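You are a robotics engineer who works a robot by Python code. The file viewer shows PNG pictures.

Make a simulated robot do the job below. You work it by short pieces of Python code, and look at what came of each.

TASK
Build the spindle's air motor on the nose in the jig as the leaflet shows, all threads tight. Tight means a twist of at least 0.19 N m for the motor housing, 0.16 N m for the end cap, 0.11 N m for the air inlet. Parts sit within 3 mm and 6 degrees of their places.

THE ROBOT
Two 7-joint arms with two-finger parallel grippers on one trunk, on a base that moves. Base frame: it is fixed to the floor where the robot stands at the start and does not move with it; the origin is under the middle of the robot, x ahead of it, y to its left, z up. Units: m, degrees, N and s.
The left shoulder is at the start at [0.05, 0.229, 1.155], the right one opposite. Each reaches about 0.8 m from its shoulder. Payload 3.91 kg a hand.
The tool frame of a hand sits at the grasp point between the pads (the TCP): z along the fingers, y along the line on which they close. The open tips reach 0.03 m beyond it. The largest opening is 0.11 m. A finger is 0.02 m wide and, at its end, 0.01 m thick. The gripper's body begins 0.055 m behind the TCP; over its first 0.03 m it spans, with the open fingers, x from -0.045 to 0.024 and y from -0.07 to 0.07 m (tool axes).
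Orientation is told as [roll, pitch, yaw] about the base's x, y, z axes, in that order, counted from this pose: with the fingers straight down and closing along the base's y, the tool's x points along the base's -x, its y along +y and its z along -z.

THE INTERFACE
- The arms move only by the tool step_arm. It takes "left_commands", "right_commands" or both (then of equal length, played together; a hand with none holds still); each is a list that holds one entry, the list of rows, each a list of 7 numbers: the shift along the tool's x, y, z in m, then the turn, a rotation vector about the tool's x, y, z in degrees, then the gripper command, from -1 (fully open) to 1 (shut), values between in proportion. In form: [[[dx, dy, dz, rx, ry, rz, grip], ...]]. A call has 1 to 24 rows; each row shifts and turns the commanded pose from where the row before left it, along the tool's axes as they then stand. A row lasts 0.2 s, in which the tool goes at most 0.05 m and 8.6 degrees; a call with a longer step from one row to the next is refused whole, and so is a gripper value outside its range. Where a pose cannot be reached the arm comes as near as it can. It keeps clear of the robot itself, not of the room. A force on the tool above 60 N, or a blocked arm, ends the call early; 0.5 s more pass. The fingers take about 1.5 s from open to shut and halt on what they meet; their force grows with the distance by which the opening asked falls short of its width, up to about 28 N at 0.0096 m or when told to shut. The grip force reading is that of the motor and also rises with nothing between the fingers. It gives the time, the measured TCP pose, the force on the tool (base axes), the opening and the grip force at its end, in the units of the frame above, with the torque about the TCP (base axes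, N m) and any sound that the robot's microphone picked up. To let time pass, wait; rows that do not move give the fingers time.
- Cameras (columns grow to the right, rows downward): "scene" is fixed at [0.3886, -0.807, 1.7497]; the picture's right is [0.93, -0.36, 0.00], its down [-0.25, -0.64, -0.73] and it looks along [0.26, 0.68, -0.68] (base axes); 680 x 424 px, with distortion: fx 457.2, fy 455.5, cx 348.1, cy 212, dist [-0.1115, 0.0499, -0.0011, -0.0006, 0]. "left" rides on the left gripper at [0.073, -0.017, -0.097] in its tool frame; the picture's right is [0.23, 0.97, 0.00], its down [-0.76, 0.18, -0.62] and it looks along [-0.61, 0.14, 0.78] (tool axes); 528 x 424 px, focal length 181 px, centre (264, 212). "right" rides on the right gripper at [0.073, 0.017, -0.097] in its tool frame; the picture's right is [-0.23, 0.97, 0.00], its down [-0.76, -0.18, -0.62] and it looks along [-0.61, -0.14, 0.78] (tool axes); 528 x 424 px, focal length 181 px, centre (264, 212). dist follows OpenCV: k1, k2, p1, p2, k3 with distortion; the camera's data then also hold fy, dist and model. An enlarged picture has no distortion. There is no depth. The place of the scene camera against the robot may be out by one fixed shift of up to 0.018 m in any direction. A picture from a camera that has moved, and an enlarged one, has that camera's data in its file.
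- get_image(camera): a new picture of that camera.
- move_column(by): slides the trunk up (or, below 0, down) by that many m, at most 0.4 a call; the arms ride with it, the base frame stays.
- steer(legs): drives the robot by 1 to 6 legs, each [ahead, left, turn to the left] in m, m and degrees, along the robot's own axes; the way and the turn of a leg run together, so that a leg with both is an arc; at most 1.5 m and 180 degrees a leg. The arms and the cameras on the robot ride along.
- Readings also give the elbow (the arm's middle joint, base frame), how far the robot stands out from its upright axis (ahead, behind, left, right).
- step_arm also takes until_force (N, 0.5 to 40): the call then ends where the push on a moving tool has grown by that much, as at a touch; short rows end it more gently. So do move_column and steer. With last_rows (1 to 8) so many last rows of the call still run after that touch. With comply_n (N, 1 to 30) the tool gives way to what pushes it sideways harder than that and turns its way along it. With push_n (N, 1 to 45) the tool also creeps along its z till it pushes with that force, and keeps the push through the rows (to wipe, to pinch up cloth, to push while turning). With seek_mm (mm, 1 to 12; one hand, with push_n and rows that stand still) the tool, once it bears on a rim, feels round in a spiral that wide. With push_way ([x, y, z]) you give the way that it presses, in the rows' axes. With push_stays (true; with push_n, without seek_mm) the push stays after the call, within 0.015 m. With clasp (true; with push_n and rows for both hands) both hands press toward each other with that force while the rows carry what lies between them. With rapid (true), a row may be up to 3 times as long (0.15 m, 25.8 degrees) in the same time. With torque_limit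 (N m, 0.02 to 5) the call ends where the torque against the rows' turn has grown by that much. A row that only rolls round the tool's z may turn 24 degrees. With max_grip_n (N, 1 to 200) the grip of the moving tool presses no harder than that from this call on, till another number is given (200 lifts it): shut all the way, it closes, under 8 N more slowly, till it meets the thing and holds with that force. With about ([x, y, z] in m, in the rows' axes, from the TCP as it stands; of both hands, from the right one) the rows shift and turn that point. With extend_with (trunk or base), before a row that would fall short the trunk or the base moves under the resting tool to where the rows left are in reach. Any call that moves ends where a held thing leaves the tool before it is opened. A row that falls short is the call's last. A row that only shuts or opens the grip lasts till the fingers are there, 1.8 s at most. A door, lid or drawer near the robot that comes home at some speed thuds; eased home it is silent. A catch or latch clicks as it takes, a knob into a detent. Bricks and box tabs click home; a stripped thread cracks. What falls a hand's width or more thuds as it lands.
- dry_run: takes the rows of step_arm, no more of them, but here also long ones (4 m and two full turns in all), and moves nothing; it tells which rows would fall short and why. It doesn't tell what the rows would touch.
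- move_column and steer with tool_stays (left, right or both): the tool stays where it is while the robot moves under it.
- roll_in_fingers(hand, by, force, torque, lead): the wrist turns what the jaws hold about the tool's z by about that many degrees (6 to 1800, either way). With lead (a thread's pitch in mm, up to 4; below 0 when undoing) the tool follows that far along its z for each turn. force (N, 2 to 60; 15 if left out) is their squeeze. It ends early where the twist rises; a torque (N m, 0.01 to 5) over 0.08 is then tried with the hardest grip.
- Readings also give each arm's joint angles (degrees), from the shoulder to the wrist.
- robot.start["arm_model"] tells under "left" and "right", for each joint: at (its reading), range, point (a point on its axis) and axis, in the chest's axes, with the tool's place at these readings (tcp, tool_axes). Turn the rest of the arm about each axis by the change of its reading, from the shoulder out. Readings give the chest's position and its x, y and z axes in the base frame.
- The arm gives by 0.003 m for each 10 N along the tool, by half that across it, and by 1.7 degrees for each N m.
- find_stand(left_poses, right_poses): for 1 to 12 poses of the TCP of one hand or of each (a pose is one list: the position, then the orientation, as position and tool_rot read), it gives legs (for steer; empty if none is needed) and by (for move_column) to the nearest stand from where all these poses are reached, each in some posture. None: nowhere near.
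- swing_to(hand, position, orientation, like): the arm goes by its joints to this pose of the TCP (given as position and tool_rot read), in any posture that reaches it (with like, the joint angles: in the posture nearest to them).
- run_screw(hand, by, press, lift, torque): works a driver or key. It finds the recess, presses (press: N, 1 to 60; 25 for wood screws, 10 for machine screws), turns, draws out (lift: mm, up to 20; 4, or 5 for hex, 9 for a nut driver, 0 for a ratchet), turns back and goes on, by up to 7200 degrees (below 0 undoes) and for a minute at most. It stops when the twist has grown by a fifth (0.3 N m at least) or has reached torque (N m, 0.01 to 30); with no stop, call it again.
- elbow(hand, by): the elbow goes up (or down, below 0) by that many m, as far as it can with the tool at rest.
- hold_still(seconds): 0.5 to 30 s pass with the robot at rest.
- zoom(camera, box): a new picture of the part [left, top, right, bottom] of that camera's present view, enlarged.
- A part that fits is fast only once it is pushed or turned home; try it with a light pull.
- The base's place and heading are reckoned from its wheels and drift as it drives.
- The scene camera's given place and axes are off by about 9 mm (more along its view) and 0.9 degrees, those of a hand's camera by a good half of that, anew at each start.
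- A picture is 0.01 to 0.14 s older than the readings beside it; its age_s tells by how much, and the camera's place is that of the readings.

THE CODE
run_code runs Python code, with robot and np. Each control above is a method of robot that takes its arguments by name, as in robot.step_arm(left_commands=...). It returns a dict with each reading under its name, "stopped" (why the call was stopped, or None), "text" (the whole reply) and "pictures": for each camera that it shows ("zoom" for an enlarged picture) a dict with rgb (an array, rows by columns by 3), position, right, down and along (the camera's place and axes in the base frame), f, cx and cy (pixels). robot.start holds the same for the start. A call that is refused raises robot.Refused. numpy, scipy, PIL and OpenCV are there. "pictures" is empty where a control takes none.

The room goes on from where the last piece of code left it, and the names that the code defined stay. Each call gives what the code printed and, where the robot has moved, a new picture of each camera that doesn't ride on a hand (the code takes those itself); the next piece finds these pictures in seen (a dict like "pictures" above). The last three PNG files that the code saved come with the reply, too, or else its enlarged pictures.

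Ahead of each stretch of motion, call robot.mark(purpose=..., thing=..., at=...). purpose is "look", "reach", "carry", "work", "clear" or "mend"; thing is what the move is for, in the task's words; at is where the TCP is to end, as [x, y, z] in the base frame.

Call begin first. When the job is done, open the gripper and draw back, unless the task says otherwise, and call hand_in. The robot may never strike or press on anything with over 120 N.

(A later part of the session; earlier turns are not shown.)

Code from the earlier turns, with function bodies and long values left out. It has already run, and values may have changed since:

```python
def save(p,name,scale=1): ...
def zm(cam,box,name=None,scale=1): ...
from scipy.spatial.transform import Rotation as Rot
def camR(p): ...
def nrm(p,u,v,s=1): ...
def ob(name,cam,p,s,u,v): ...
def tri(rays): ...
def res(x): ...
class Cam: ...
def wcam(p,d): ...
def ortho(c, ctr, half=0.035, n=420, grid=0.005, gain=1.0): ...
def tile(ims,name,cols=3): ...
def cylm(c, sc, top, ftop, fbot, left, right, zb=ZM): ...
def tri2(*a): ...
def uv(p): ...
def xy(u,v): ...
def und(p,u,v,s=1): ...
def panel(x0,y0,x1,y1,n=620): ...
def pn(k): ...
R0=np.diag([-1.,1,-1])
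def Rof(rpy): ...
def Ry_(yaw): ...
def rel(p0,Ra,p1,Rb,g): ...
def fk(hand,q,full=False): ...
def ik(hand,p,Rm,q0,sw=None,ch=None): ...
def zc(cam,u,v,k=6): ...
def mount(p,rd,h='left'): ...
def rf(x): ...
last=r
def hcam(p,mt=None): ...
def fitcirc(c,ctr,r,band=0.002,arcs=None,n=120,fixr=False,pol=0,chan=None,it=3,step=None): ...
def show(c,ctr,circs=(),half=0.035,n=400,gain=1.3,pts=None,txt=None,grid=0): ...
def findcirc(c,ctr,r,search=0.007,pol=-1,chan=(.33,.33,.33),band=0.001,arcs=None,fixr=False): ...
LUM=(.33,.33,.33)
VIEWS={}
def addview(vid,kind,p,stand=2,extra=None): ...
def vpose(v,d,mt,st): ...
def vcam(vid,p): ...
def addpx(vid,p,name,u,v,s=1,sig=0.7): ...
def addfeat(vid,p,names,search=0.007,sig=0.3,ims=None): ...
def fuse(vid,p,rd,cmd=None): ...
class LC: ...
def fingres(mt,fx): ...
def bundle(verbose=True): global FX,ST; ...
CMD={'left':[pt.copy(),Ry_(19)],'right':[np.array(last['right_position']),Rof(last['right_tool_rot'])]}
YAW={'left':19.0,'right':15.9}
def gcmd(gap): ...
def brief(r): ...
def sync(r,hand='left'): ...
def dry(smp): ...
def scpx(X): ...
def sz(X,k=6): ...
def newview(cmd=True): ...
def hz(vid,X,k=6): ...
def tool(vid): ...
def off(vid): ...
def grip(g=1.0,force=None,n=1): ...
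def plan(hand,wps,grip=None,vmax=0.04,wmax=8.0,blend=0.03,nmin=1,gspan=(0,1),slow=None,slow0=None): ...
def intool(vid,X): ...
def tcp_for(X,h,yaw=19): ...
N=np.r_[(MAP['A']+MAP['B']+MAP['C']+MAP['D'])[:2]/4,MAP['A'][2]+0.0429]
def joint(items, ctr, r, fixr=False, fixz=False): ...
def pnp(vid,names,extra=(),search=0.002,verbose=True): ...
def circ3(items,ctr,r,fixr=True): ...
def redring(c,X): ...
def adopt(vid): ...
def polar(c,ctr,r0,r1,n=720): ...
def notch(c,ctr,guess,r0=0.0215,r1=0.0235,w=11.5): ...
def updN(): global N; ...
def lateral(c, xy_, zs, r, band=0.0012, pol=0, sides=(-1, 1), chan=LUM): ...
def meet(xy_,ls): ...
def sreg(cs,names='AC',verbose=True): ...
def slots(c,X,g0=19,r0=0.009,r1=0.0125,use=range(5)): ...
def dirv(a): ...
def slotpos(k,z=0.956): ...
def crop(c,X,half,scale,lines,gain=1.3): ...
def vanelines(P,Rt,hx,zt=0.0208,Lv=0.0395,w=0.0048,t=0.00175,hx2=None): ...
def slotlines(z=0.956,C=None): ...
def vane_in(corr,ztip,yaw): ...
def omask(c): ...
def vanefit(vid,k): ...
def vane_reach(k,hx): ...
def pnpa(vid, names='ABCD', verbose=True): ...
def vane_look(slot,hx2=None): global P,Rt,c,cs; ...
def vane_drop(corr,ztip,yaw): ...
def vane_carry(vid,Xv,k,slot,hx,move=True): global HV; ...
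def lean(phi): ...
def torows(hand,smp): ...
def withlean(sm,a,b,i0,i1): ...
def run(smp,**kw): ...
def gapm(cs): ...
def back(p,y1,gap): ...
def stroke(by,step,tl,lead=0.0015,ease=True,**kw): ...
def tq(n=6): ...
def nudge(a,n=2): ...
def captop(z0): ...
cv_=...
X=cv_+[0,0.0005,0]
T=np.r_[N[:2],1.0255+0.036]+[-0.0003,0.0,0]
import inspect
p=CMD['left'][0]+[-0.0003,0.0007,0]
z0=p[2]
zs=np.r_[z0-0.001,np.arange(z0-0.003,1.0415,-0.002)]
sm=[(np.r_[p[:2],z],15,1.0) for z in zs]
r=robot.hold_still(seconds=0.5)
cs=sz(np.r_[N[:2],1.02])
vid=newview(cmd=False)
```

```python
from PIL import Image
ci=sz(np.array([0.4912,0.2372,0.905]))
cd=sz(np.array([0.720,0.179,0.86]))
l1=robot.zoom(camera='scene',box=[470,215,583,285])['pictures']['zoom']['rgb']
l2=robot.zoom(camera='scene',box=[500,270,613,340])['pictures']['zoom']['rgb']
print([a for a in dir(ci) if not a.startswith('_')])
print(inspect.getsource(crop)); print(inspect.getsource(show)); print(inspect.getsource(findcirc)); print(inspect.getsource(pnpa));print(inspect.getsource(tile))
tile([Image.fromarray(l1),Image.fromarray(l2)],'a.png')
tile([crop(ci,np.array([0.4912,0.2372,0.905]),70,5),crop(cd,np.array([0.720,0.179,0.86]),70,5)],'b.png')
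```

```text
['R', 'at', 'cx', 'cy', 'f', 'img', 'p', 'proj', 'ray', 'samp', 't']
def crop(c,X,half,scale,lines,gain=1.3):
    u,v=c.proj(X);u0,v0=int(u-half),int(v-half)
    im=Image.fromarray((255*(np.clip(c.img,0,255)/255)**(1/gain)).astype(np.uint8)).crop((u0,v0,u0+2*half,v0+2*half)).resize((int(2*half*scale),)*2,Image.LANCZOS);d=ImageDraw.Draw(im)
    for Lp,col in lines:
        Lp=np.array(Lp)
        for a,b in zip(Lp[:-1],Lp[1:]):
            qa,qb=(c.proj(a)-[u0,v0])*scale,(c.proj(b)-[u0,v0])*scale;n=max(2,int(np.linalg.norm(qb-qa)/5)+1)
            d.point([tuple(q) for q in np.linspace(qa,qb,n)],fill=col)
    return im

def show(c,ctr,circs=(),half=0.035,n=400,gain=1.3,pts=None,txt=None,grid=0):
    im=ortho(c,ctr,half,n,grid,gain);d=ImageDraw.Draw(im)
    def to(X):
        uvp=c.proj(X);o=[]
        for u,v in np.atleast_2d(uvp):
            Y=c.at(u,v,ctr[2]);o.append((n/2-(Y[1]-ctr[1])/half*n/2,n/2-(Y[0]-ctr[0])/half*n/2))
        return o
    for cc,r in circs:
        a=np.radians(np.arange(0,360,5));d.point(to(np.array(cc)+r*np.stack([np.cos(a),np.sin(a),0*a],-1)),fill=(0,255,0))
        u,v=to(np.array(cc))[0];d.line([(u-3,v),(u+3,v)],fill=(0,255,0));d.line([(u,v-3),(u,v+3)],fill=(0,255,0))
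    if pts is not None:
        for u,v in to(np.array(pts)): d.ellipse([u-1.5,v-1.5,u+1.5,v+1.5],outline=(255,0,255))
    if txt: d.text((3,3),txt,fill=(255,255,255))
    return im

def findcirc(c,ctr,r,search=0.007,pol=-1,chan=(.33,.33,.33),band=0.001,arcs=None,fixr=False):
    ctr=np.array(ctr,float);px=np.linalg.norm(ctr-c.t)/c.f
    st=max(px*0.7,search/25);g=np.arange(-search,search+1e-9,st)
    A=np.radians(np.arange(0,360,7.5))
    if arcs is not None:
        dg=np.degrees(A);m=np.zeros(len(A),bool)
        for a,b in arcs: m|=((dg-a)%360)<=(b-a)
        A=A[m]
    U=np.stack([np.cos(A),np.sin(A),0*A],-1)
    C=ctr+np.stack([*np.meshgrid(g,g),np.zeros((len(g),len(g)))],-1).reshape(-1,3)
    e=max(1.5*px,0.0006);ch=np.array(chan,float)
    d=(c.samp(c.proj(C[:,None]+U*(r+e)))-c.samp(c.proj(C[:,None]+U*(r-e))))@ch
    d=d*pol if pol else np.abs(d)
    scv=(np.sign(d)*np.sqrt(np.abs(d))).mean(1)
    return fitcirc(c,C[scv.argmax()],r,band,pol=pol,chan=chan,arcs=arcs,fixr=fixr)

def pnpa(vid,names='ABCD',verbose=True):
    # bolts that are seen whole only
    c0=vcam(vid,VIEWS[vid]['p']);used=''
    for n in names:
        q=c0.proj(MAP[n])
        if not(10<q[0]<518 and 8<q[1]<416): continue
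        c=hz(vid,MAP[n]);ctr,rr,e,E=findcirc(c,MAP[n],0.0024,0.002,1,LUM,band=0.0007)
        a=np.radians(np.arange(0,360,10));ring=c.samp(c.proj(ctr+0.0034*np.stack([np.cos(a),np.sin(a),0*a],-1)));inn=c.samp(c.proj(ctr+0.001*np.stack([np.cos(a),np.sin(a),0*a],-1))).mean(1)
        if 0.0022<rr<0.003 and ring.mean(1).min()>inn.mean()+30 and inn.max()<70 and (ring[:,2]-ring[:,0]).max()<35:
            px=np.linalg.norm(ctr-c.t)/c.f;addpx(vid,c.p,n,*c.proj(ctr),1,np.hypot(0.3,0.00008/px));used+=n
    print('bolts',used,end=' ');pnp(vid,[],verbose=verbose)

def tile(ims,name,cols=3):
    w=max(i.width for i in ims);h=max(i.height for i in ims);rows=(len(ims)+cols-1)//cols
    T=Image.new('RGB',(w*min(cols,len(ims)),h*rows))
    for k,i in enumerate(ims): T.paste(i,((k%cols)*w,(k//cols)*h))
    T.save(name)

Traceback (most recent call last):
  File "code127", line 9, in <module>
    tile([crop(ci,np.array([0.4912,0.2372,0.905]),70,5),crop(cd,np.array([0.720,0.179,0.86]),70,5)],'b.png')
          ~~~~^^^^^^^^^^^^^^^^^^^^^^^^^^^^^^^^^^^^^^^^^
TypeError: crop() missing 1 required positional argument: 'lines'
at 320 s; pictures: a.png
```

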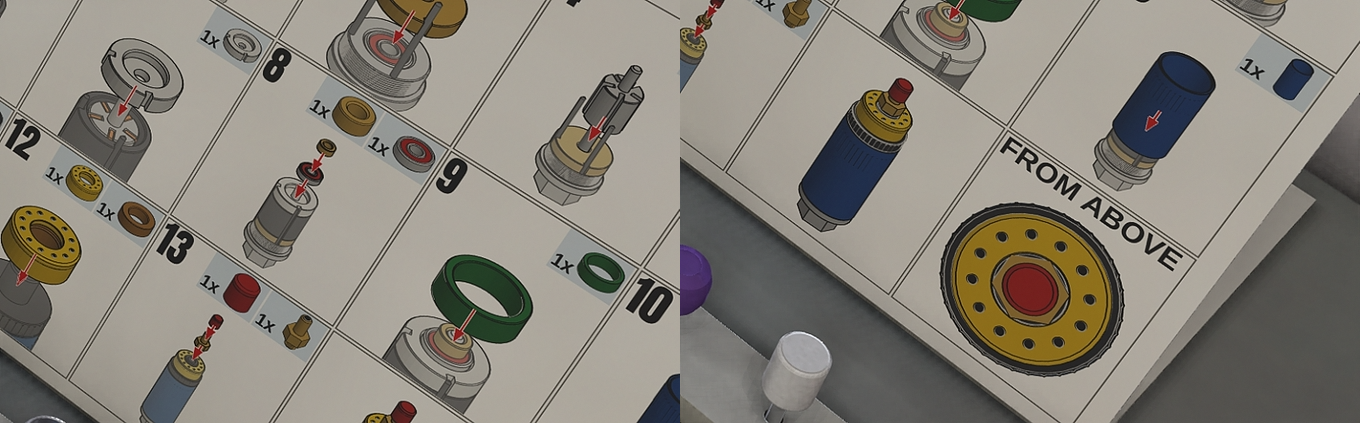

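```python
def hexl(xy,af,ang,z0,z1,col=(0,255,0)):
    R=af/2/np.cos(np.pi/6);a=np.radians(ang+30+60*np.arange(7))   # ang = normal of a flat
    P=np.c_[xy[0]+R*np.cos(a),xy[1]+R*np.sin(a)]
    L=[(np.c_[P,np.full(7,z1)],col),(np.c_[P,np.full(7,z0)],col)]
    for q in P[:6]: L.append((np.array([[*q,z0],[*q,z1]]),col))
    return L
def circl(xy,r,z,col=(255,0,255)):
    a=np.radians(np.arange(0,361,20));return [(np.c_[xy[0]+r*np.cos(a),xy[1]+r*np.sin(a),np.full(len(a),z)],col)]
I=np.array([0.4912,0.2372,0.9213])
X=np.r_[I[:2],0.905]
pnpa(vid);print(off(vid))
ch=hz(vid,X)
print(vcam(vid,VIEWS[vid]['p']).proj(X))
L=hexl(I,0.020,19,0.890,0.901)+circl(I,0.006,I[2])
tile([crop(ci,X,50,6,[]),crop(ci,X,50,6,L),crop(cd,np.array([0.720,0.179,0.86]),50,6,circl((0.720,0.179),0.009,0.868)+circl((0.720,0.179),0.009,0.8505)),crop(ch,X,100,3,[]),crop(ch,X,100,3,L)],'a.png')
```

```text
bolts ABC L64 d [-0.14 -0.51 -0.24 -0.52  0.33 -1.29] res [-0.1  0.3  0.2 -0.2 -0.2 -0.2]
[0.0002 0.0003 0.0021]
[354.0707 172.61  ]
at 320 s; pictures: a.png
```

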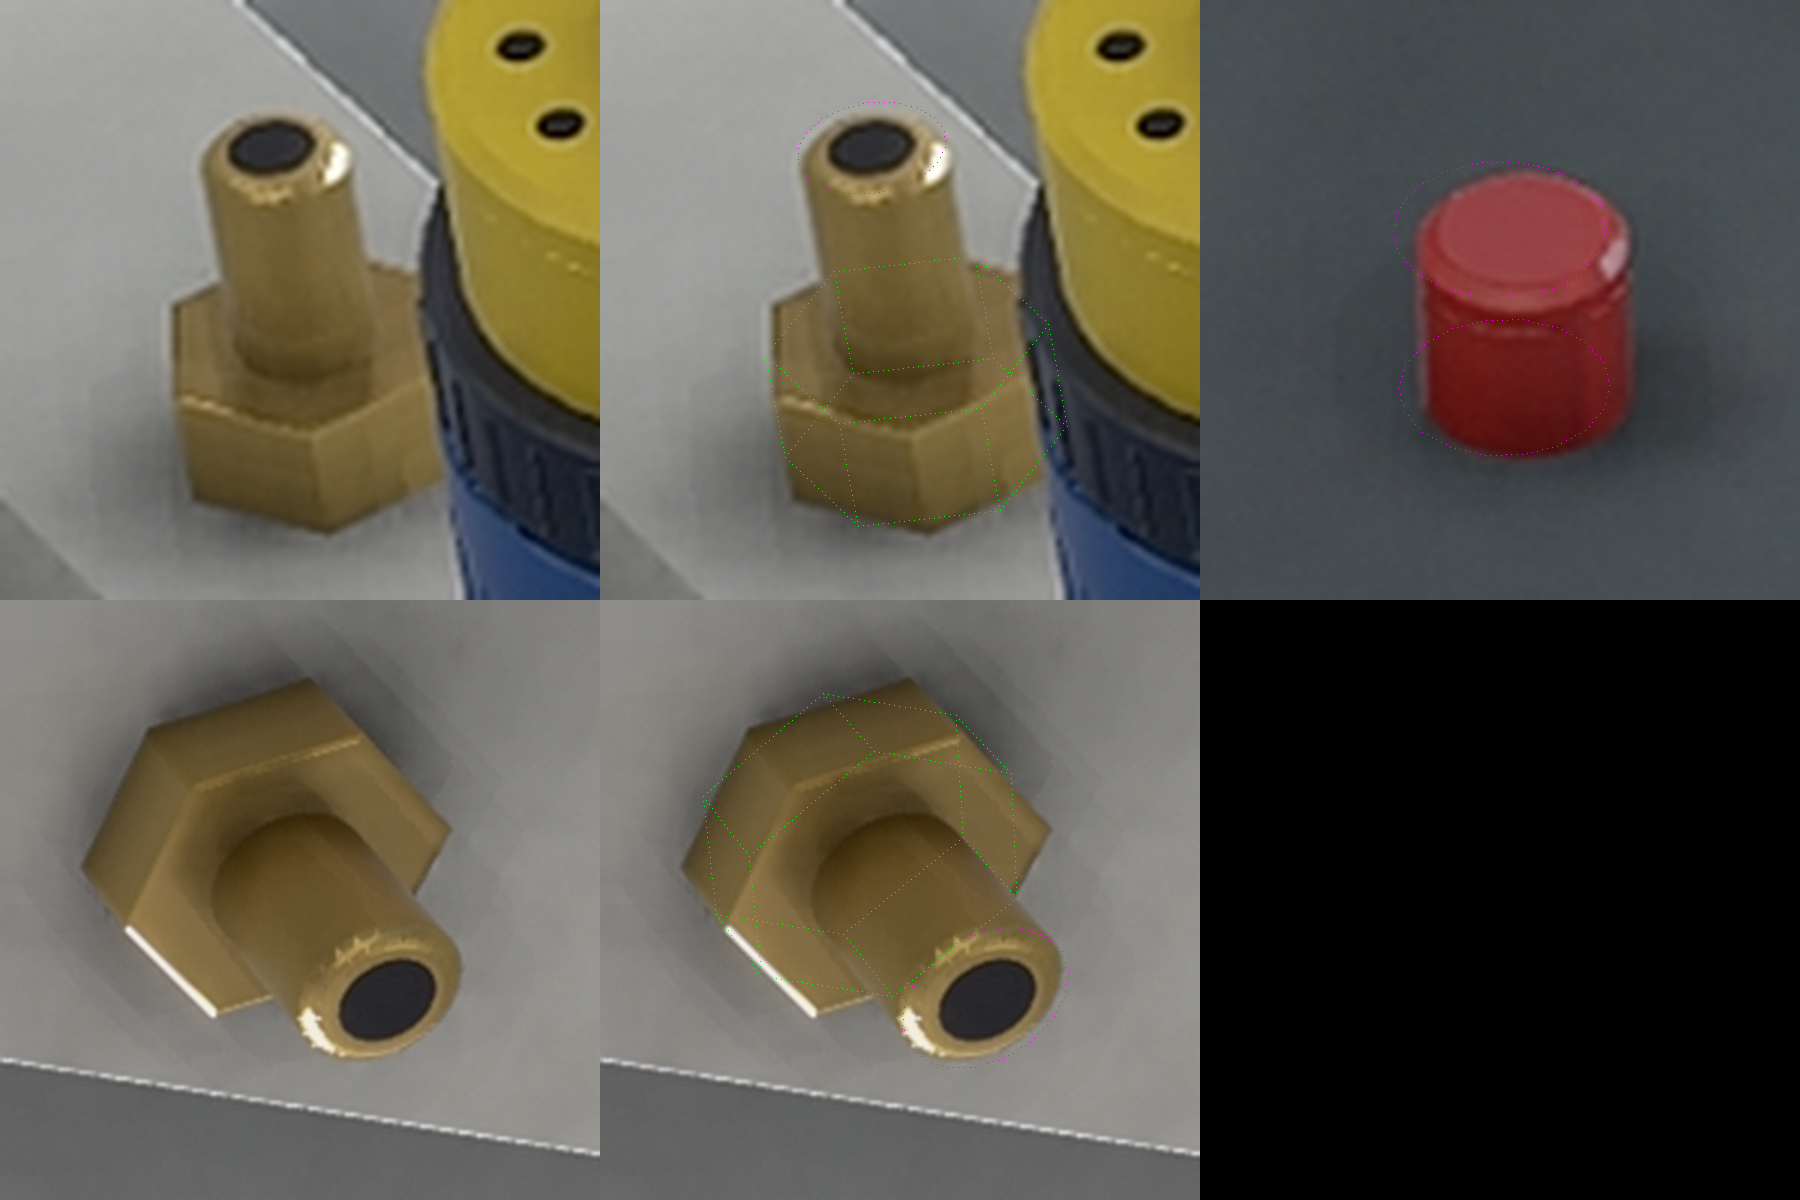

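```python
from scipy.optimize import least_squares
def unc(c,X,half,scale,pts):
    u,v=c.proj(X);u0,v0=int(u-half),int(v-half);return np.array(pts,float)/scale+[u0,v0]
X=np.r_[I[:2],0.905]
hb=unc(ch,X,100,3,np.array([(82,867),(150,728),(311,678)])-[0,600]);ht=unc(ch,X,100,3,np.array([(128,929),(195,786),(360,738),(451,829),(216,1016)])-[0,600]);hn=unc(ch,X,100,3,[(387,399)])
sb=unc(ci,X,50,6,[(192,497),(328,532)]);st_=unc(ci,X,50,6,[(170,305),(178,398),(313,432)]);sn=unc(ci,X,50,6,[(270,146)])
def res(q):
    x,y,af,ang,z0,z1,zn=q;R=af/2/np.cos(np.pi/6);a=np.radians(ang+30+60*np.arange(6));P=np.c_[x+R*np.cos(a),y+R*np.sin(a)];o=[]
    for c,pts,z in [(ch,hb,z0),(ch,ht,z1),(ci,sb,z0),(ci,st_,z1)]:
        pr=c.proj(np.c_[P,np.full(6,z)])
        for p_ in pts:
            d=pr-p_;o+=list(d[np.linalg.norm(d,axis=1).argmin()])
    o+=list(ch.proj(np.array([x,y,zn]))-hn[0])+list(ci.proj(np.array([x,y,zn]))-sn[0])
    return np.array(o)
s=least_squares(res,[0.4912,0.2372,0.021,-6,0.890,0.901,0.9213],x_scale=[1e-3,1e-3,1e-3,1,1e-3,1e-3,1e-3]);print(s.x.round(5),s.fun.round(1))
q=s.x;L=hexl(q[:2],q[2],q[3],q[4],q[5])+circl(q[:2],0.006,q[6]-0.0015)+circl(q[:2],0.006,q[5])
D=np.array([0.720,0.179,0.86]);print(vcam(vid,VIEWS[vid]['p']).proj(D))
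chd=hz(vid,D)
tile([crop(ci,X,50,6,L),crop(ch,X,100,3,L),crop(chd,D,100,3,circl(D,0.009,0.868)+circl(D,0.009,0.8505))],'a.png')
```

```text
[  0.4912   0.2374   0.0217 -11.2985   0.8904   0.9012   0.9213] [ 0.3  0.3 -0.3  0.5 -0.7  0.2 -0.4 -0.2  0.5  0.4  0.7 -1.  -0.2  0.1 -0.  -0.3  0.3  0.3 -0.   0.1  0.4 -0.4 -0.6  0.  -0.7 -0.  -0.   0.2  0.2  0.2]
[250.7849 234.1685]
at 320 s; pictures: a.png
```

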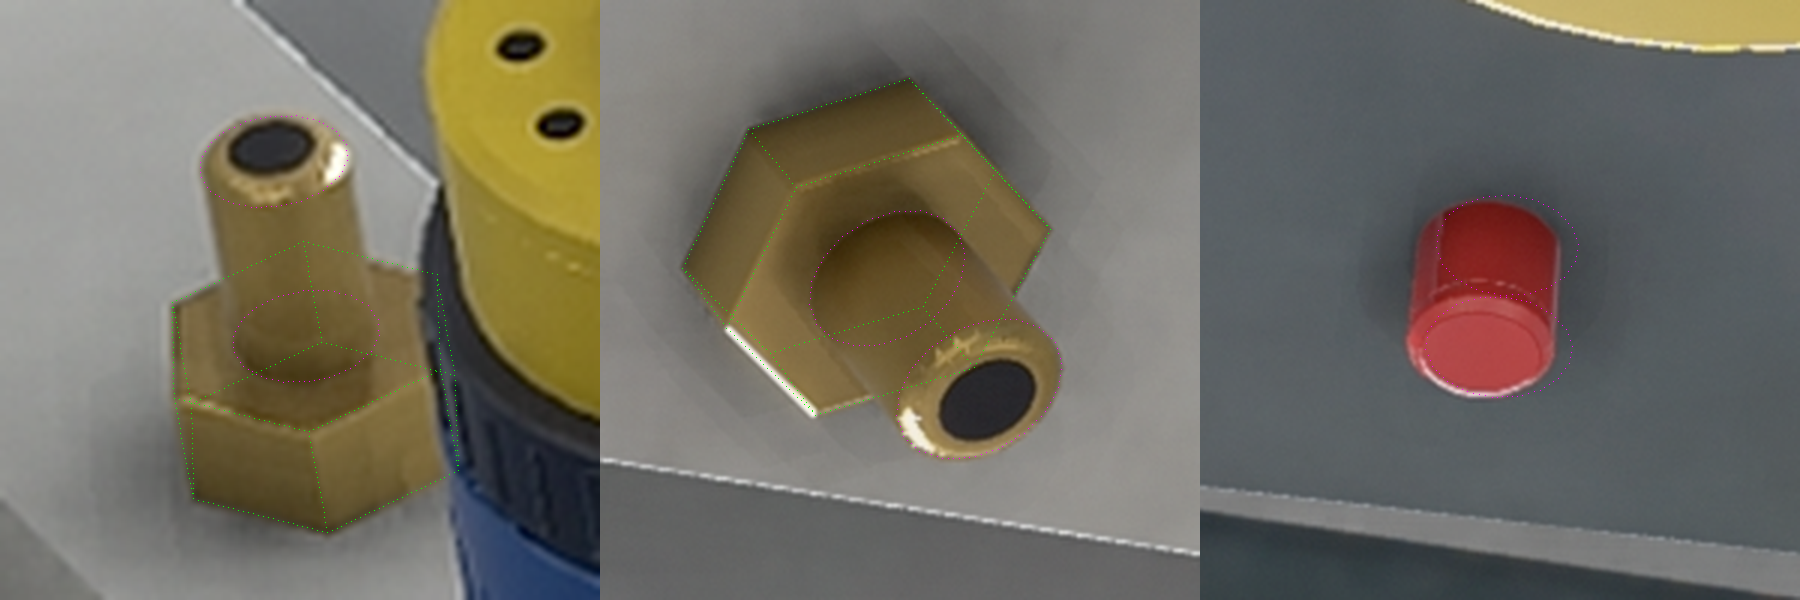

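```python
I=np.array([0.4912,0.2374,0.9213])
p=CMD['left'][0].copy();p[2]=1.0445
robot.mark(purpose='clear',thing='yellow cover',at=[p[0],p[1],1.08])
run([(p,15,gcmd(0.061))]*3,quiet=True)
robot.mark(purpose='reach',thing='air inlet',at=[I[0],I[1],0.9223])
sm=plan('left',[(p[0],p[1],1.09,15),(I[0],I[1],1.08,19),(I[0],I[1],0.942,19)],grip=gcmd(0.038),gspan=(0.45,1),blend=0.025,vmax=0.035,slow0=(0.02,0.012),slow=(0.01,0.012))
print(len(sm));print(np.array([np.r_[s[0],s[1],s[2]] for s in sm]).round(3))
print(dry(sm))
```

```text
13
[[ 0.514  0.103  1.05  15.    -0.109]
 [ 0.514  0.103  1.062 15.    -0.109]
 [ 0.514  0.105  1.078 15.055 -0.109]
 [ 0.51   0.13   1.088 15.809 -0.109]
 [ 0.504  0.164  1.085 16.83  -0.109]
 [ 0.498  0.199  1.083 17.851  0.309]
 [ 0.492  0.231  1.074 18.817  0.309]
 [ 0.491  0.237  1.041 19.     0.309]
 [ 0.491  0.237  1.006 19.     0.309]
 [ 0.491  0.237  0.975 19.     0.309]
 [ 0.491  0.237  0.957 19.     0.309]
 [ 0.491  0.237  0.947 19.     0.309]
 [ 0.491  0.237  0.942 19.     0.309]]
dry: every row is in reach
every row is in reach
at 321 s; pictures: scene
```

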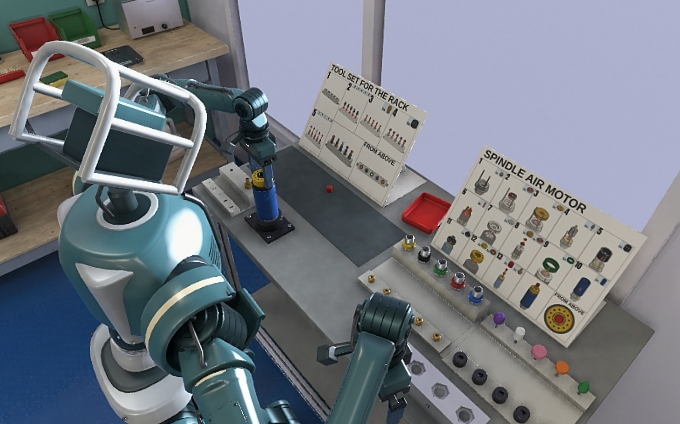

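```python
r=run(sm)
vid=newview();pnpa(vid);print(off(vid))
c=hz(vid,np.r_[I[:2],0.91],4)
ctr,rr,e,E=findcirc(c,I,0.0035,0.003,1,LUM,band=0.0008);print(ctr,rr,e,intool(vid,ctr))
L=hexl(ctr[:2],0.0217,-11.3,0.8904,0.9012)+circl(ctr[:2],0.0035,I[2])
cs=sz(np.r_[N[:2],1.0])
tile([crop(c,np.r_[I[:2],0.91],180,1.7,L),Image.fromarray(VIEWS[vid]['p']['rgb']),Image.fromarray(cs.img.astype(np.uint8))],'a.png')
```

```text
time_s 324.1 | position [0.4891, 0.237, 0.9416] | tool_rot [-0.2, 0.2, 19.0] | ft_force [0.2, 0.0, 0.1] | ft_torque [-0.03, 0.01, 0.01] | finger_gap 0.0381 | gripper_force 0.1 | joint angles [84.6, 74.9, -88.9, 116.9, 87.1, -86.9, 44.9]
   >> left joints allow a turn about the tool's z of: [210.0, -120.0]
bolts ABD L65 d [ 0.03 -0.34 -0.08 -1.07 -0.1   0.73] res [ 0.4 -0.1 -0.2  0.3 -0.2 -0.5]
[-0.001  -0.0003 -0.0006]
[0.4917 0.2374 0.9213] 0.0038275843613342687 0.5307912445150398 [-0.0016 -0.0002  0.0201]
at 324 s; pictures: scene
```

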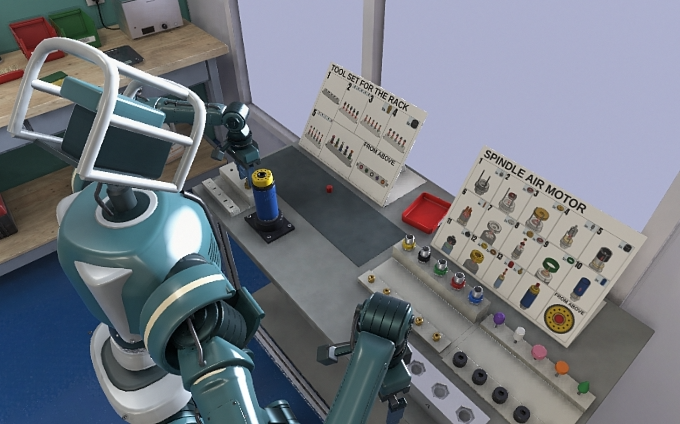

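```python
tile([crop(c,np.r_[I[:2],0.91],180,1.7,L),Image.fromarray(cs.img.astype(np.uint8))],'b.png')
```

```text
at 324 s; pictures: b.png
```

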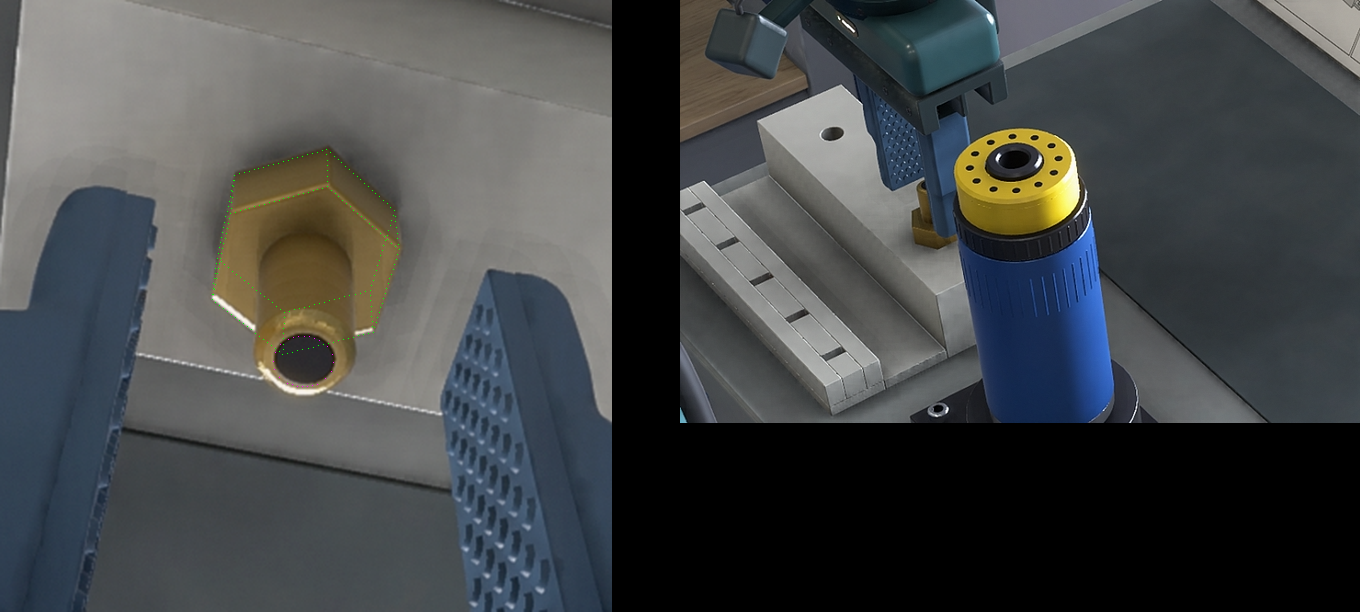

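```python
adopt(vid)
sm=plan('left',[(0.4913,0.2375,0.9223,19)],grip=gcmd(0.030),vmax=0.008)
r=run(sm,until_force=8)
vid=newview();pnpa(vid);print(off(vid),tool(vid)[0])
c=hz(vid,np.r_[I[:2],0.91],4)
ctr,rr,e,E=findcirc(c,I,0.0037,0.003,1,LUM,band=0.0008);print(ctr,rr,e,intool(vid,ctr))
L=hexl(ctr[:2],0.0217,-11.3,0.8904,0.9012)+circl(ctr[:2],0.0037,I[2])
tile([crop(c,np.r_[I[:2],0.91],200,2,L)],'a.png')
```

```text
adopt [-0.98 -0.3  -0.61] rot [-0.16  0.12 19.05]
time_s 325.3 | position [0.4906, 0.2379, 0.922] | tool_rot [-0.2, 0.2, 19.0] | ft_force [0.6, -0.8, 0.1] | ft_torque [-0.01, 0.0, 0.02] | finger_gap 0.0301 | gripper_force 0.1 | joint angles [82.3, 74.5, -90.0, 116.2, 85.2, -84.3, 44.9]
   >> left joints allow a turn about the tool's z of: [210.0, -120.0]
bolts AD L66 d [ 0.37  0.08  0.52 -0.05 -0.39  0.44] res [-0.1 -0.1  0.1  0.2]
[0.0001 0.0001 0.0003] [0.4914 0.2376 0.9226]
[0.4913 0.2373 0.9213] 0.0035007787836800345 0.18435872740136208 [ 0.0002 -0.0002  0.0013]
at 325 s; pictures: scene, a.png
```

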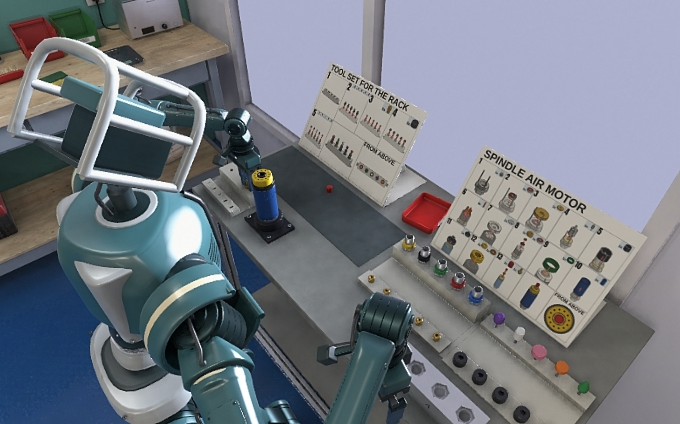

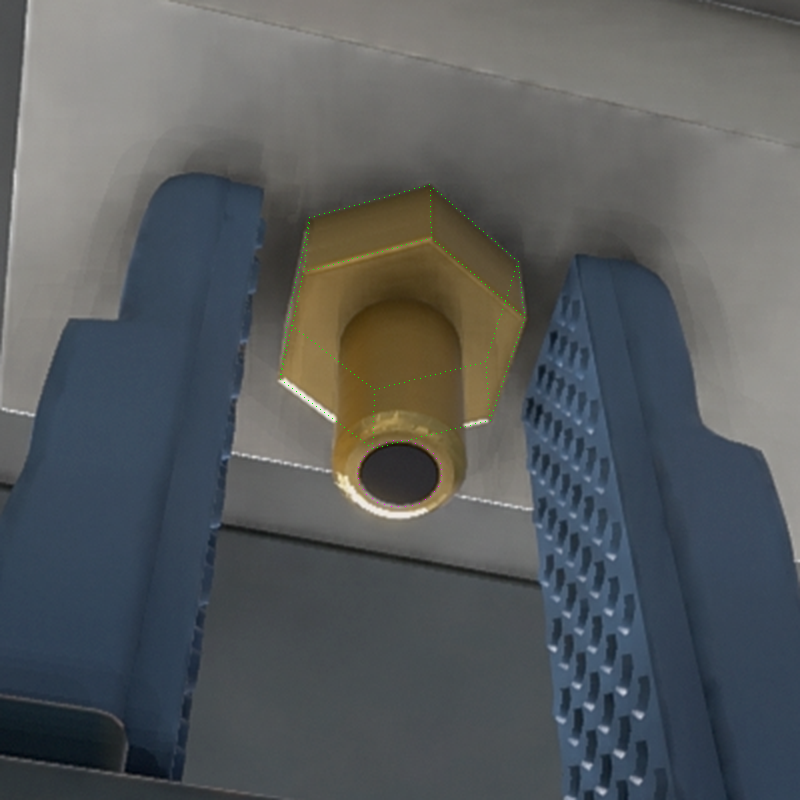

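```python
r=grip(1.0,200,1)
p=CMD['left'][0].copy()
robot.mark(purpose='carry',thing='air inlet',at=[N[0],N[1],1.072])
sm=plan('left',[(p[0],p[1],1.102,19),(N[0],N[1],1.098,19),(N[0],N[1],1.087,19)],blend=0.03,vmax=0.035,slow0=(0.012,0.008),slow=(0.005,0.008))
print(np.array([np.r_[s[0],s[1],s[2]] for s in sm]).round(3))
dry(sm)
if 0.019<r['left_finger_gap']<0.024:
    r=run(sm)
    vid=newview();pnpa(vid);print(off(vid),tool(vid)[0])
    cs=sz(np.r_[N[:2],1.03]);c=hz(vid,np.r_[N[:2],1.055],3)
    tile([Image.fromarray(cs.img.astype(np.uint8)),Image.fromarray(c.img.astype(np.uint8))],'a.png')
```

```text
time_s 325.9 | position [0.4906, 0.2378, 0.9221] | tool_rot [-0.2, 0.2, 19.0] | ft_force [0.6, 0.5, 0.0] | mean force [0.23, -0.42, 0.11] | ft_torque [-0.01, -0.04, 0.0] | finger_gap 0.0213 | gripper_force 28.2 | joint angles [82.3, 74.5, -90.0, 116.2, 85.2, -84.3, 44.9]
   >> left joints allow a turn about the tool's z of: [210.0, -120.0]
[[ 0.491  0.238  0.926 19.     1.   ]
 [ 0.491  0.238  0.934 19.     1.   ]
 [ 0.491  0.238  0.944 19.     1.   ]
 [ 0.491  0.238  0.963 19.     1.   ]
 [ 0.491  0.238  0.996 19.     1.   ]
 [ 0.491  0.238  1.029 19.     1.   ]
 [ 0.491  0.238  1.062 19.     1.   ]
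 [ 0.492  0.231  1.093 19.     1.   ]
 [ 0.498  0.2    1.101 19.     1.   ]
 [ 0.504  0.168  1.1   19.     1.   ]
 [ 0.509  0.137  1.099 19.     1.   ]
 [ 0.513  0.118  1.098 19.     1.   ]
 [ 0.515  0.106  1.095 19.     1.   ]
 [ 0.515  0.103  1.09  19.     1.   ]
 [ 0.515  0.103  1.087 19.     1.   ]]
dry: every row is in reach
time_s 329.2 | position [0.5155, 0.1035, 1.0871] | tool_rot [-0.1, 0.1, 19.1] | ft_force [0.1, -0.3, -0.2] | ft_torque [0.01, -0.01, 0.03] | finger_gap 0.0212 | gripper_force 27.8 | joint angles [104.7, 53.0, -82.8, 118.4, 107.2, -102.1, 70.8]
   >> left joints allow a turn about the tool's z of: [240.0, -100.0]
bolts ABC L67 d [ 0.4   0.13  0.05  0.27 -0.43 -0.29] res [ 0.1  0.2 -0.2  0.2  0.  -0.3]
[0.001  0.0003 0.0005] [0.5162 0.1032 1.0875]
at 329 s; pictures: scene, a.png
```

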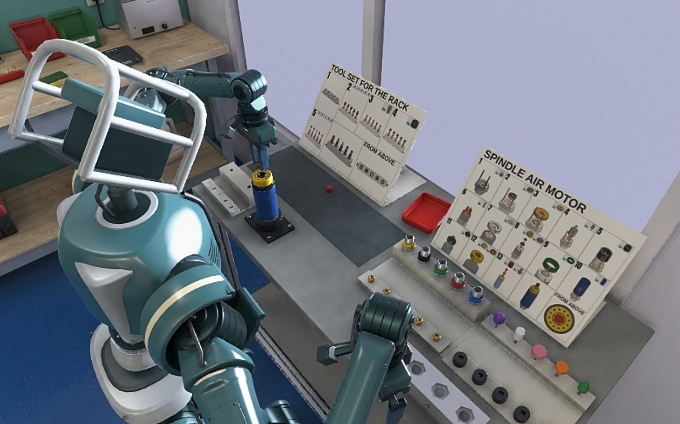

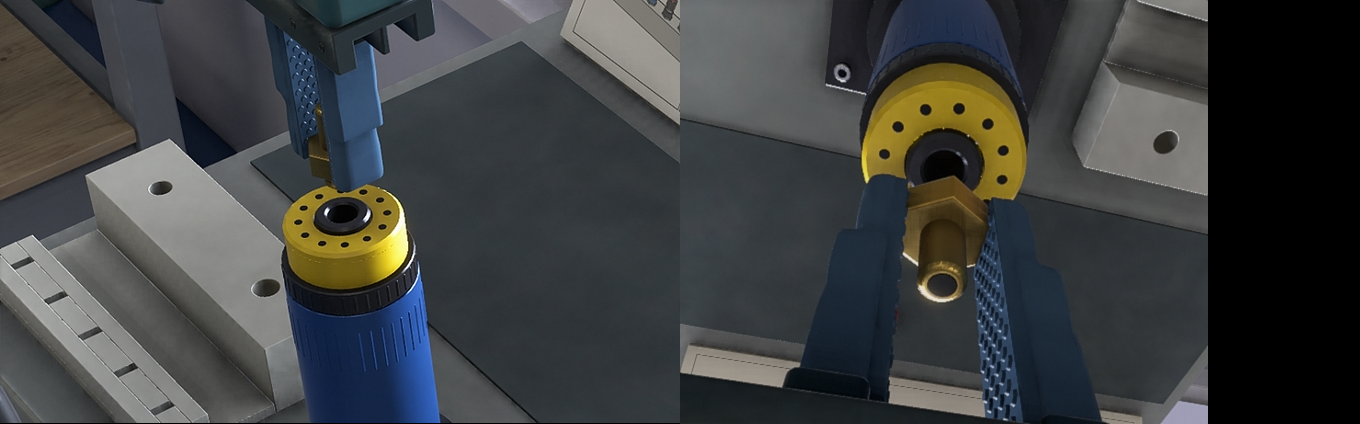

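```python
P,Rt=tool(vid)
X=P+Rt@np.array([0,0,0.0013])
c=hz(vid,X,5)
ctr,rr,e,E=findcirc(c,X,0.0035,0.003,1,LUM,band=0.0008);print('nipple',ctr,rr,e,intool(vid,ctr))
B=np.r_[N[:2],1.0284];cb=hz(vid,B,4)
# holes of the cover
hs=[]
for k in range(12):
    H=B+0.0185*dirv(19+30*k)
    hs.append(H)
Lb=circl(B,0.012,1.0284)+circl(B,0.0075,1.0308)+circl(B,0.0255,1.027)
for H in hs: Lb+=circl(H,0.002,1.0284)
Li=hexl(ctr[:2],0.0217,-11,ctr[2]-0.0309,ctr[2]-0.0201)+circl(ctr[:2],0.0035,ctr[2])
Lt=circl(ctr[:2],0.006,ctr[2]-0.0309-0.008,(0,255,255))
tile([crop(cb,B,150,2.5,Lb+Li),crop(cs,np.r_[N[:2],1.045],75,5,Lb+Li+Lt)],'a.png')
```

```text
nipple [0.5167 0.1033 1.0862] 0.0035663385268436707 0.145801843707487 [-0.0005 -0.0001  0.0013]
at 329 s; pictures: a.png
```

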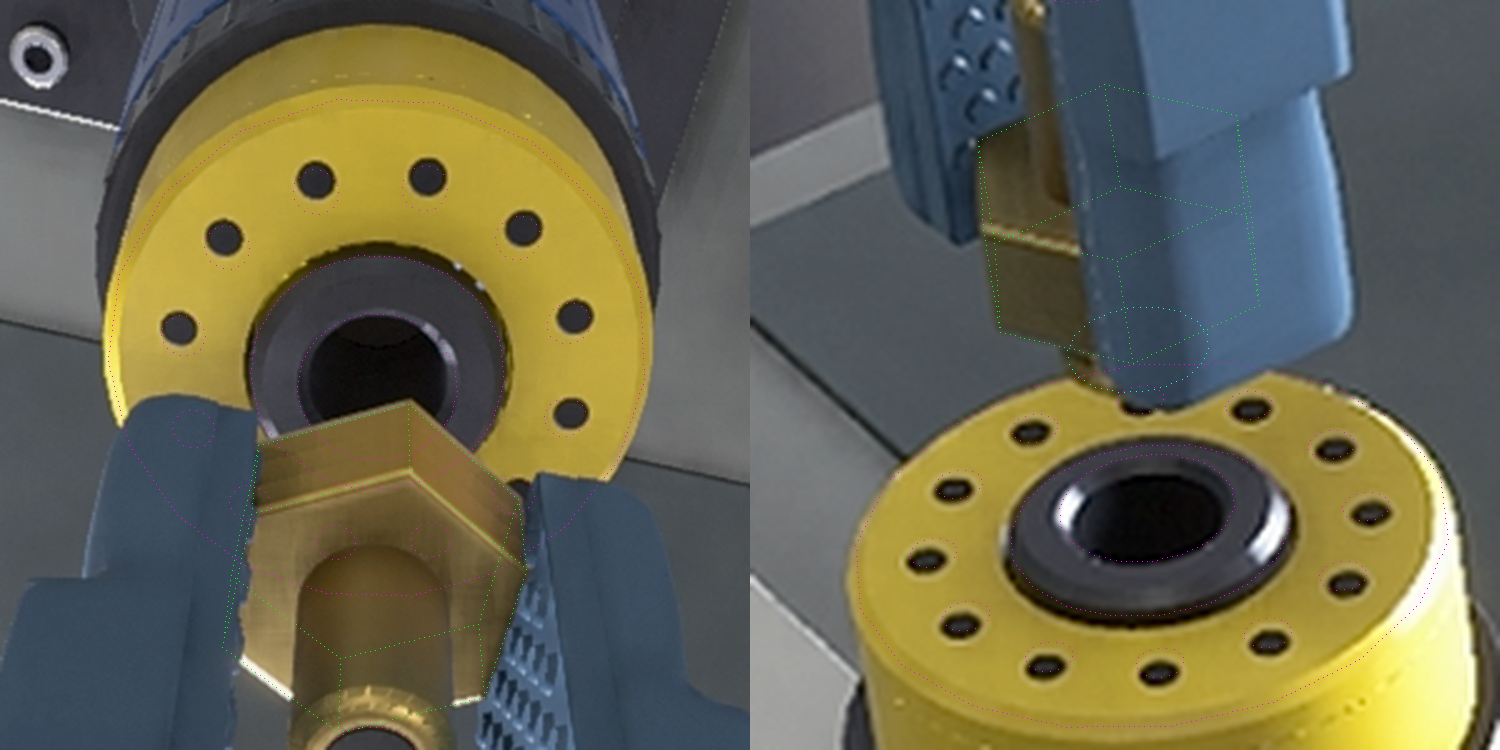

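```python
adopt(vid)
p=CMD['left'][0]+[-0.0019,-0.0004,-0.013]
r=run(plan('left',[(*p,19)],vmax=0.007),quiet=True);print(r['left_position'],r['left_ft_force'])
vid=newview();pnpa(vid);print(off(vid),tool(vid)[0])
P,Rt=tool(vid);X=P+Rt@np.array([0,0,0.0013]);c=hz(vid,X,5)
ctr,rr,e,E=findcirc(c,X,0.0035,0.003,1,LUM,band=0.0008);print('nipple',ctr,rr,e,intool(vid,ctr))
cb=hz(vid,B,4);cs=sz(np.r_[N[:2],1.03])
for k in [4,5,6,7,8]:
    H=hs[k];h,rr,e,E=findcirc(cb,H,0.0016,0.0015,1,LUM,band=0.0005);print(k,((h-H)*1e3).round(2),round(rr*1e3,2),end=' | ')
print()
for k in [5,6,7,8,9,10]:
    H=hs[k];h,rr,e,E=findcirc(cs,H,0.0016,0.0015,1,LUM,band=0.0007);print(k,((h-H)*1e3).round(2),round(rr*1e3,2),end=' | ')
Li=hexl(ctr[:2],0.0217,-11,ctr[2]-0.0309,ctr[2]-0.0201)+circl(ctr[:2],0.0035,ctr[2])
Lt=circl(ctr[:2],0.0062,ctr[2]-0.0309-0.009,(0,255,255))
tile([crop(cb,B,150,2.5,Lb+Li),crop(cs,np.r_[N[:2],1.04],75,5,Lb+Li+Lt)],'a.png')
```

```text
adopt [0.97 0.34 0.46] rot [-0.05  0.05 19.05]
[0.5143, 0.1034, 1.0743] [1.3, 0.6, -0.7]
bolts ABC L68 d [-0.22  0.09  0.01  0.23  0.43 -0.42] res [ 0.1  0.2 -0.1 -0.1  0.1 -0.1]
[-0.0003  0.0006 -0.0001] [0.514  0.1035 1.0743]
nipple [0.5145 0.1036 1.073 ] 0.0035652953828494566 0.15209911991490283 [-0.0005 -0.0001  0.0013]
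4 [-0.84  0.25  0.  ] 1.7 | 5 [-0.95  0.04  0.  ] 1.7 | 6 [-0.96 -0.18  0.  ] 1.7 | 7 [-0.85 -0.41  0.  ] 1.71 | 8 [-0.65 -0.53  0.  ] 1.71 | 
5 [-0.81 -0.93  0.  ] 1.74 | 6 [-0.77 -1.17  0.  ] 1.77 | 7 [-0.64 -1.35  0.  ] 1.72 | 8 [-0.43 -1.46  0.  ] 1.72 | 9 [-0.18 -1.44  0.  ] 1.76 | 10 [ 0.02 -1.33  0.  ] 1.77 |
at 330 s; pictures: scene, a.png
```

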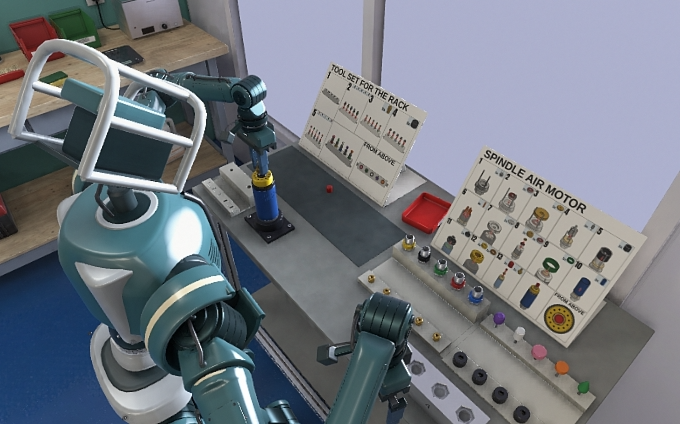

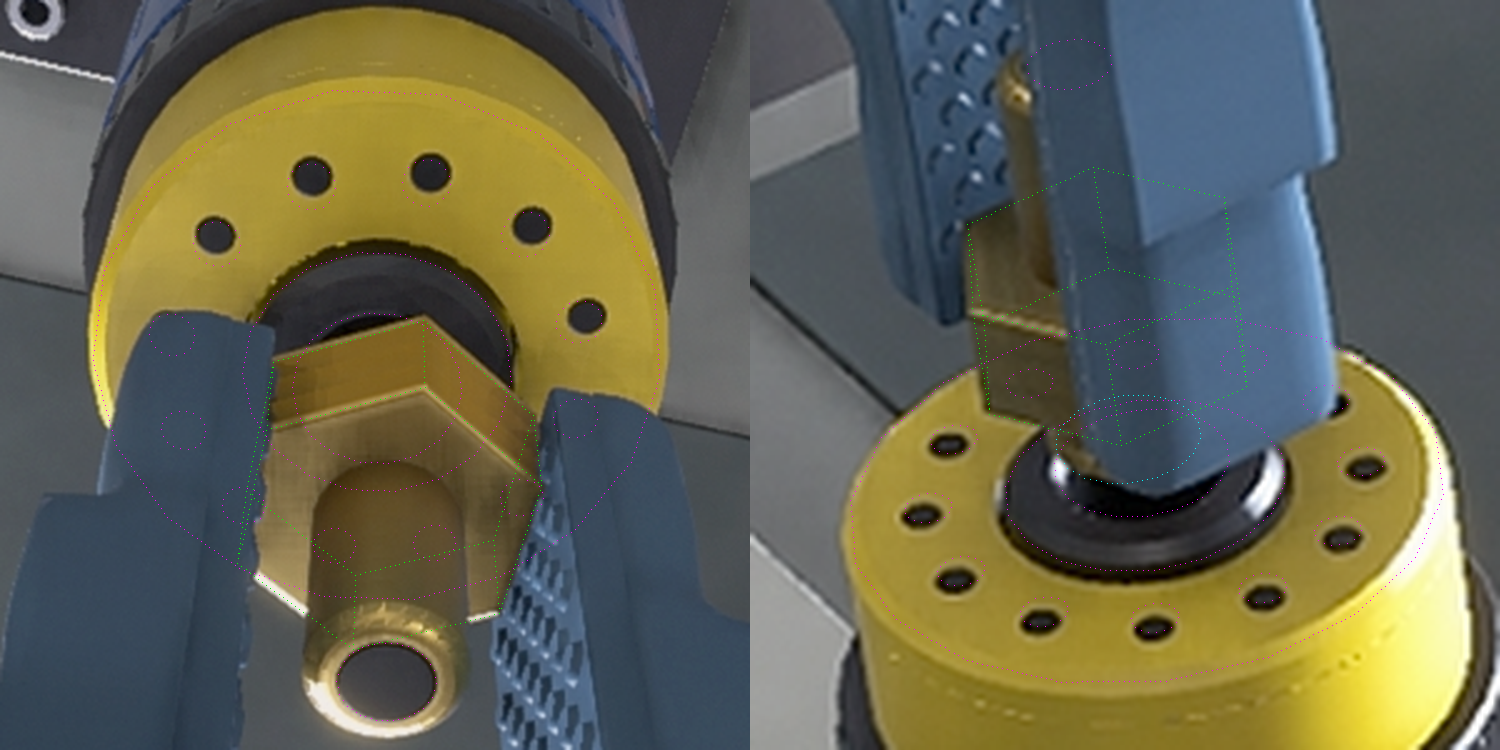

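```python
adopt(vid)
p=CMD['left'][0]+[0.0002,-0.0007,0];z0=p[2]
zs=np.r_[z0-0.0005,np.arange(z0-0.002,1.0625,-0.0015)]
r=run([(np.r_[p[:2],z],19,1.0) for z in zs],until_force=4)
print(CMD['left'][0])
r=robot.hold_still(seconds=0.5);print(r['left_position'],r['left_ft_force'],r['left_ft_torque'])
vid=newview(cmd=False);pnpa(vid);print(off(vid),tool(vid)[0])
P,Rt=tool(vid);X=P+Rt@np.array([0,0,0.0013]);c=hz(vid,X,5)
ctr,rr,e,E=findcirc(c,X,0.0035,0.003,1,LUM,band=0.0008);print('nipple',ctr,rr,e,intool(vid,ctr))
cb=hz(vid,B,4);cs=sz(np.r_[N[:2],1.03])
Li=hexl(ctr[:2],0.0217,-11,ctr[2]-0.0309,ctr[2]-0.0201)+circl(ctr[:2],0.0035,ctr[2])
tile([crop(cb,B,150,2.5,Li),crop(cs,np.r_[N[:2],1.04],75,5,Li)],'a.png')
```

```text
adopt [-0.25  0.65 -0.13] rot [-0.06  0.1  19.07]
time_s 332.2 | position [0.5152, 0.1035, 1.0691] | tool_rot [-0.1, 0.1, 19.1] | ft_force [0.3, 2.9, 1.1] | ft_torque [0.03, -0.01, -0.01] | finger_gap 0.0212 | gripper_force 27.9 | joint angles [102.4, 53.7, -83.7, 120.2, 104.8, -100.2, 71.3]
   >> left joints allow a turn about the tool's z of: [240.0, -100.0]
   >> stopped in row 7 (left hand): the force on the tool changed by as much as was asked; the commanded pose now lies on the row's line, as far along as the tool got
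[0.5152 0.1035 1.0691]
[0.5153, 0.1035, 1.0691] [0.3, 2.5, 1.4] [0.01, -0.02, -0.02]
bolts ABC L69 d [-0.28 -0.5  -0.77 -0.78  0.7   0.  ] res [-0.2 -0.1 -0.   0.2  0.2 -0.3]
[-0.0002 -0.0005 -0.0013] [0.515  0.103  1.0678]
nipple [0.5154 0.1031 1.0665] 0.0035578324255646303 0.13298188275045664 [-0.0004 -0.      0.0013]
at 333 s; pictures: scene, a.png
```

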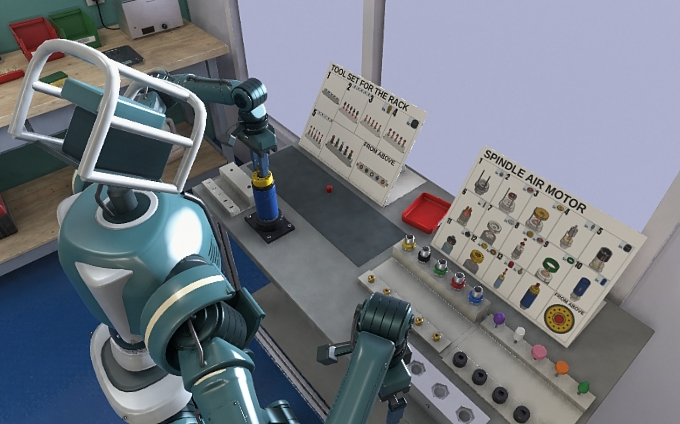

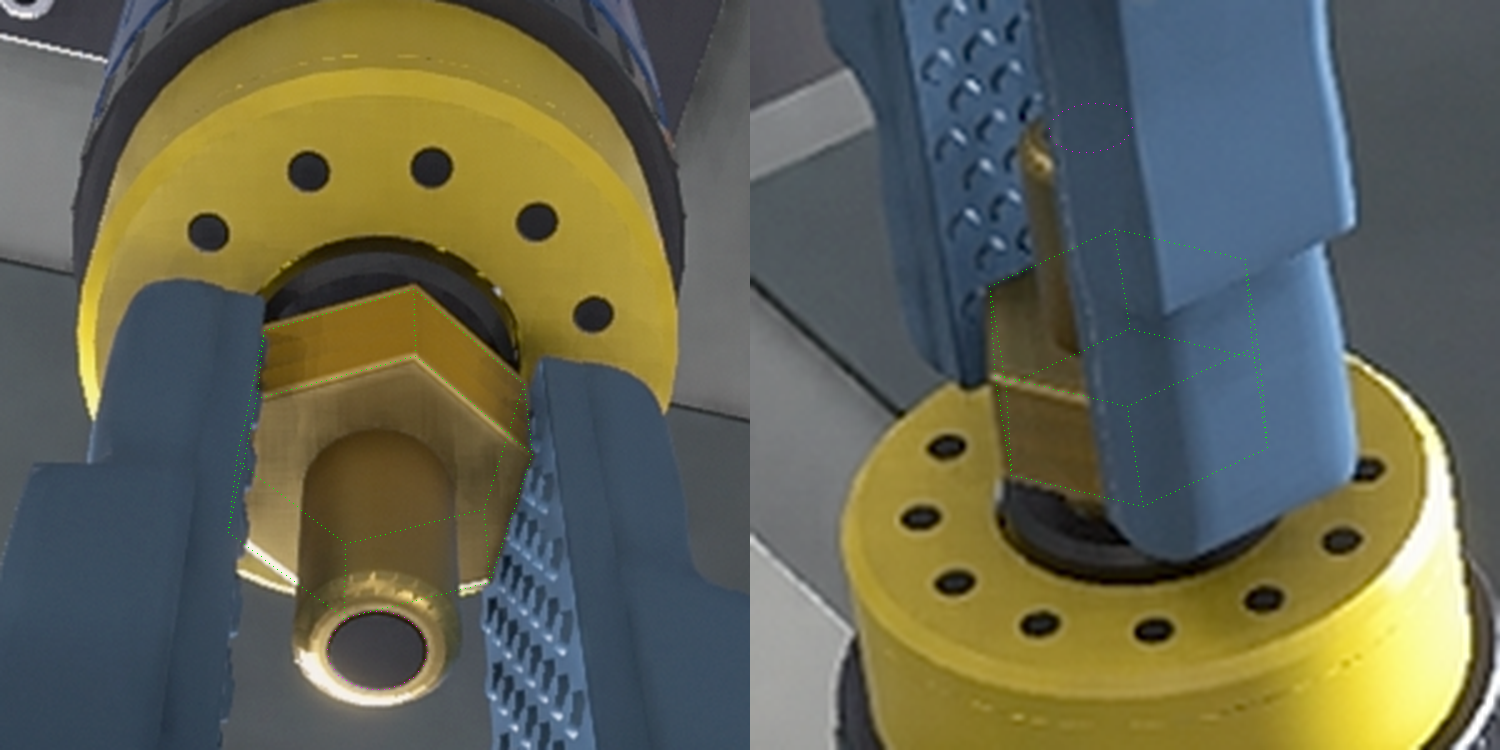

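```python
p=CMD['left'][0]+[0,0.0003,0]
robot.mark(purpose='work',thing='air inlet',at=[N[0],N[1],1.063])
sm=[(p,19,1.0)]*2+[(p,19-y,1.0) for y in [6,18]+list(np.arange(34,215,16))+[222,228]]
dry(sm)
r=run(sm,push_n=4,torque_limit=0.10)
print(CMD['left'][0],YAW['left'])
r=robot.hold_still(seconds=0.5);print(r['left_position'],r['left_tool_rot'],r['left_ft_force'],r['left_ft_torque'])
cs=sz(np.r_[N[:2],1.03]);vid=newview(cmd=False)
P,Rt=tool(vid);X=P+Rt@np.array([0,0,0.02]);c=hz(vid,X,4)
tile([crop(c,X,150,2.5,[]),crop(cs,np.r_[N[:2],1.04],75,5,[])],'a.png')
```

```text
dry: every row is in reach
time_s 336.7 | position [0.5152, 0.1026, 1.0667] | tool_rot [0.0, 0.0, 151.2] | ft_force [0.8, 0.0, 4.2] | ft_torque [-0.03, 0.01, -0.01] | finger_gap 0.0212 | gripper_force 28.6 | joint angles [85.8, 51.0, -64.3, 120.4, 99.3, -110.6, -154.3]
   >> left joints allow a turn about the tool's z of: [10.0, -330.0]
[0.5152 0.1038 1.0667] -209
[0.5152, 0.1026, 1.0667] [-0.1, 0.2, 150.7] [0.5, 1.4, 4.0] [0.02, 0.03, -0.01]
at 337 s; pictures: scene, a.png
```

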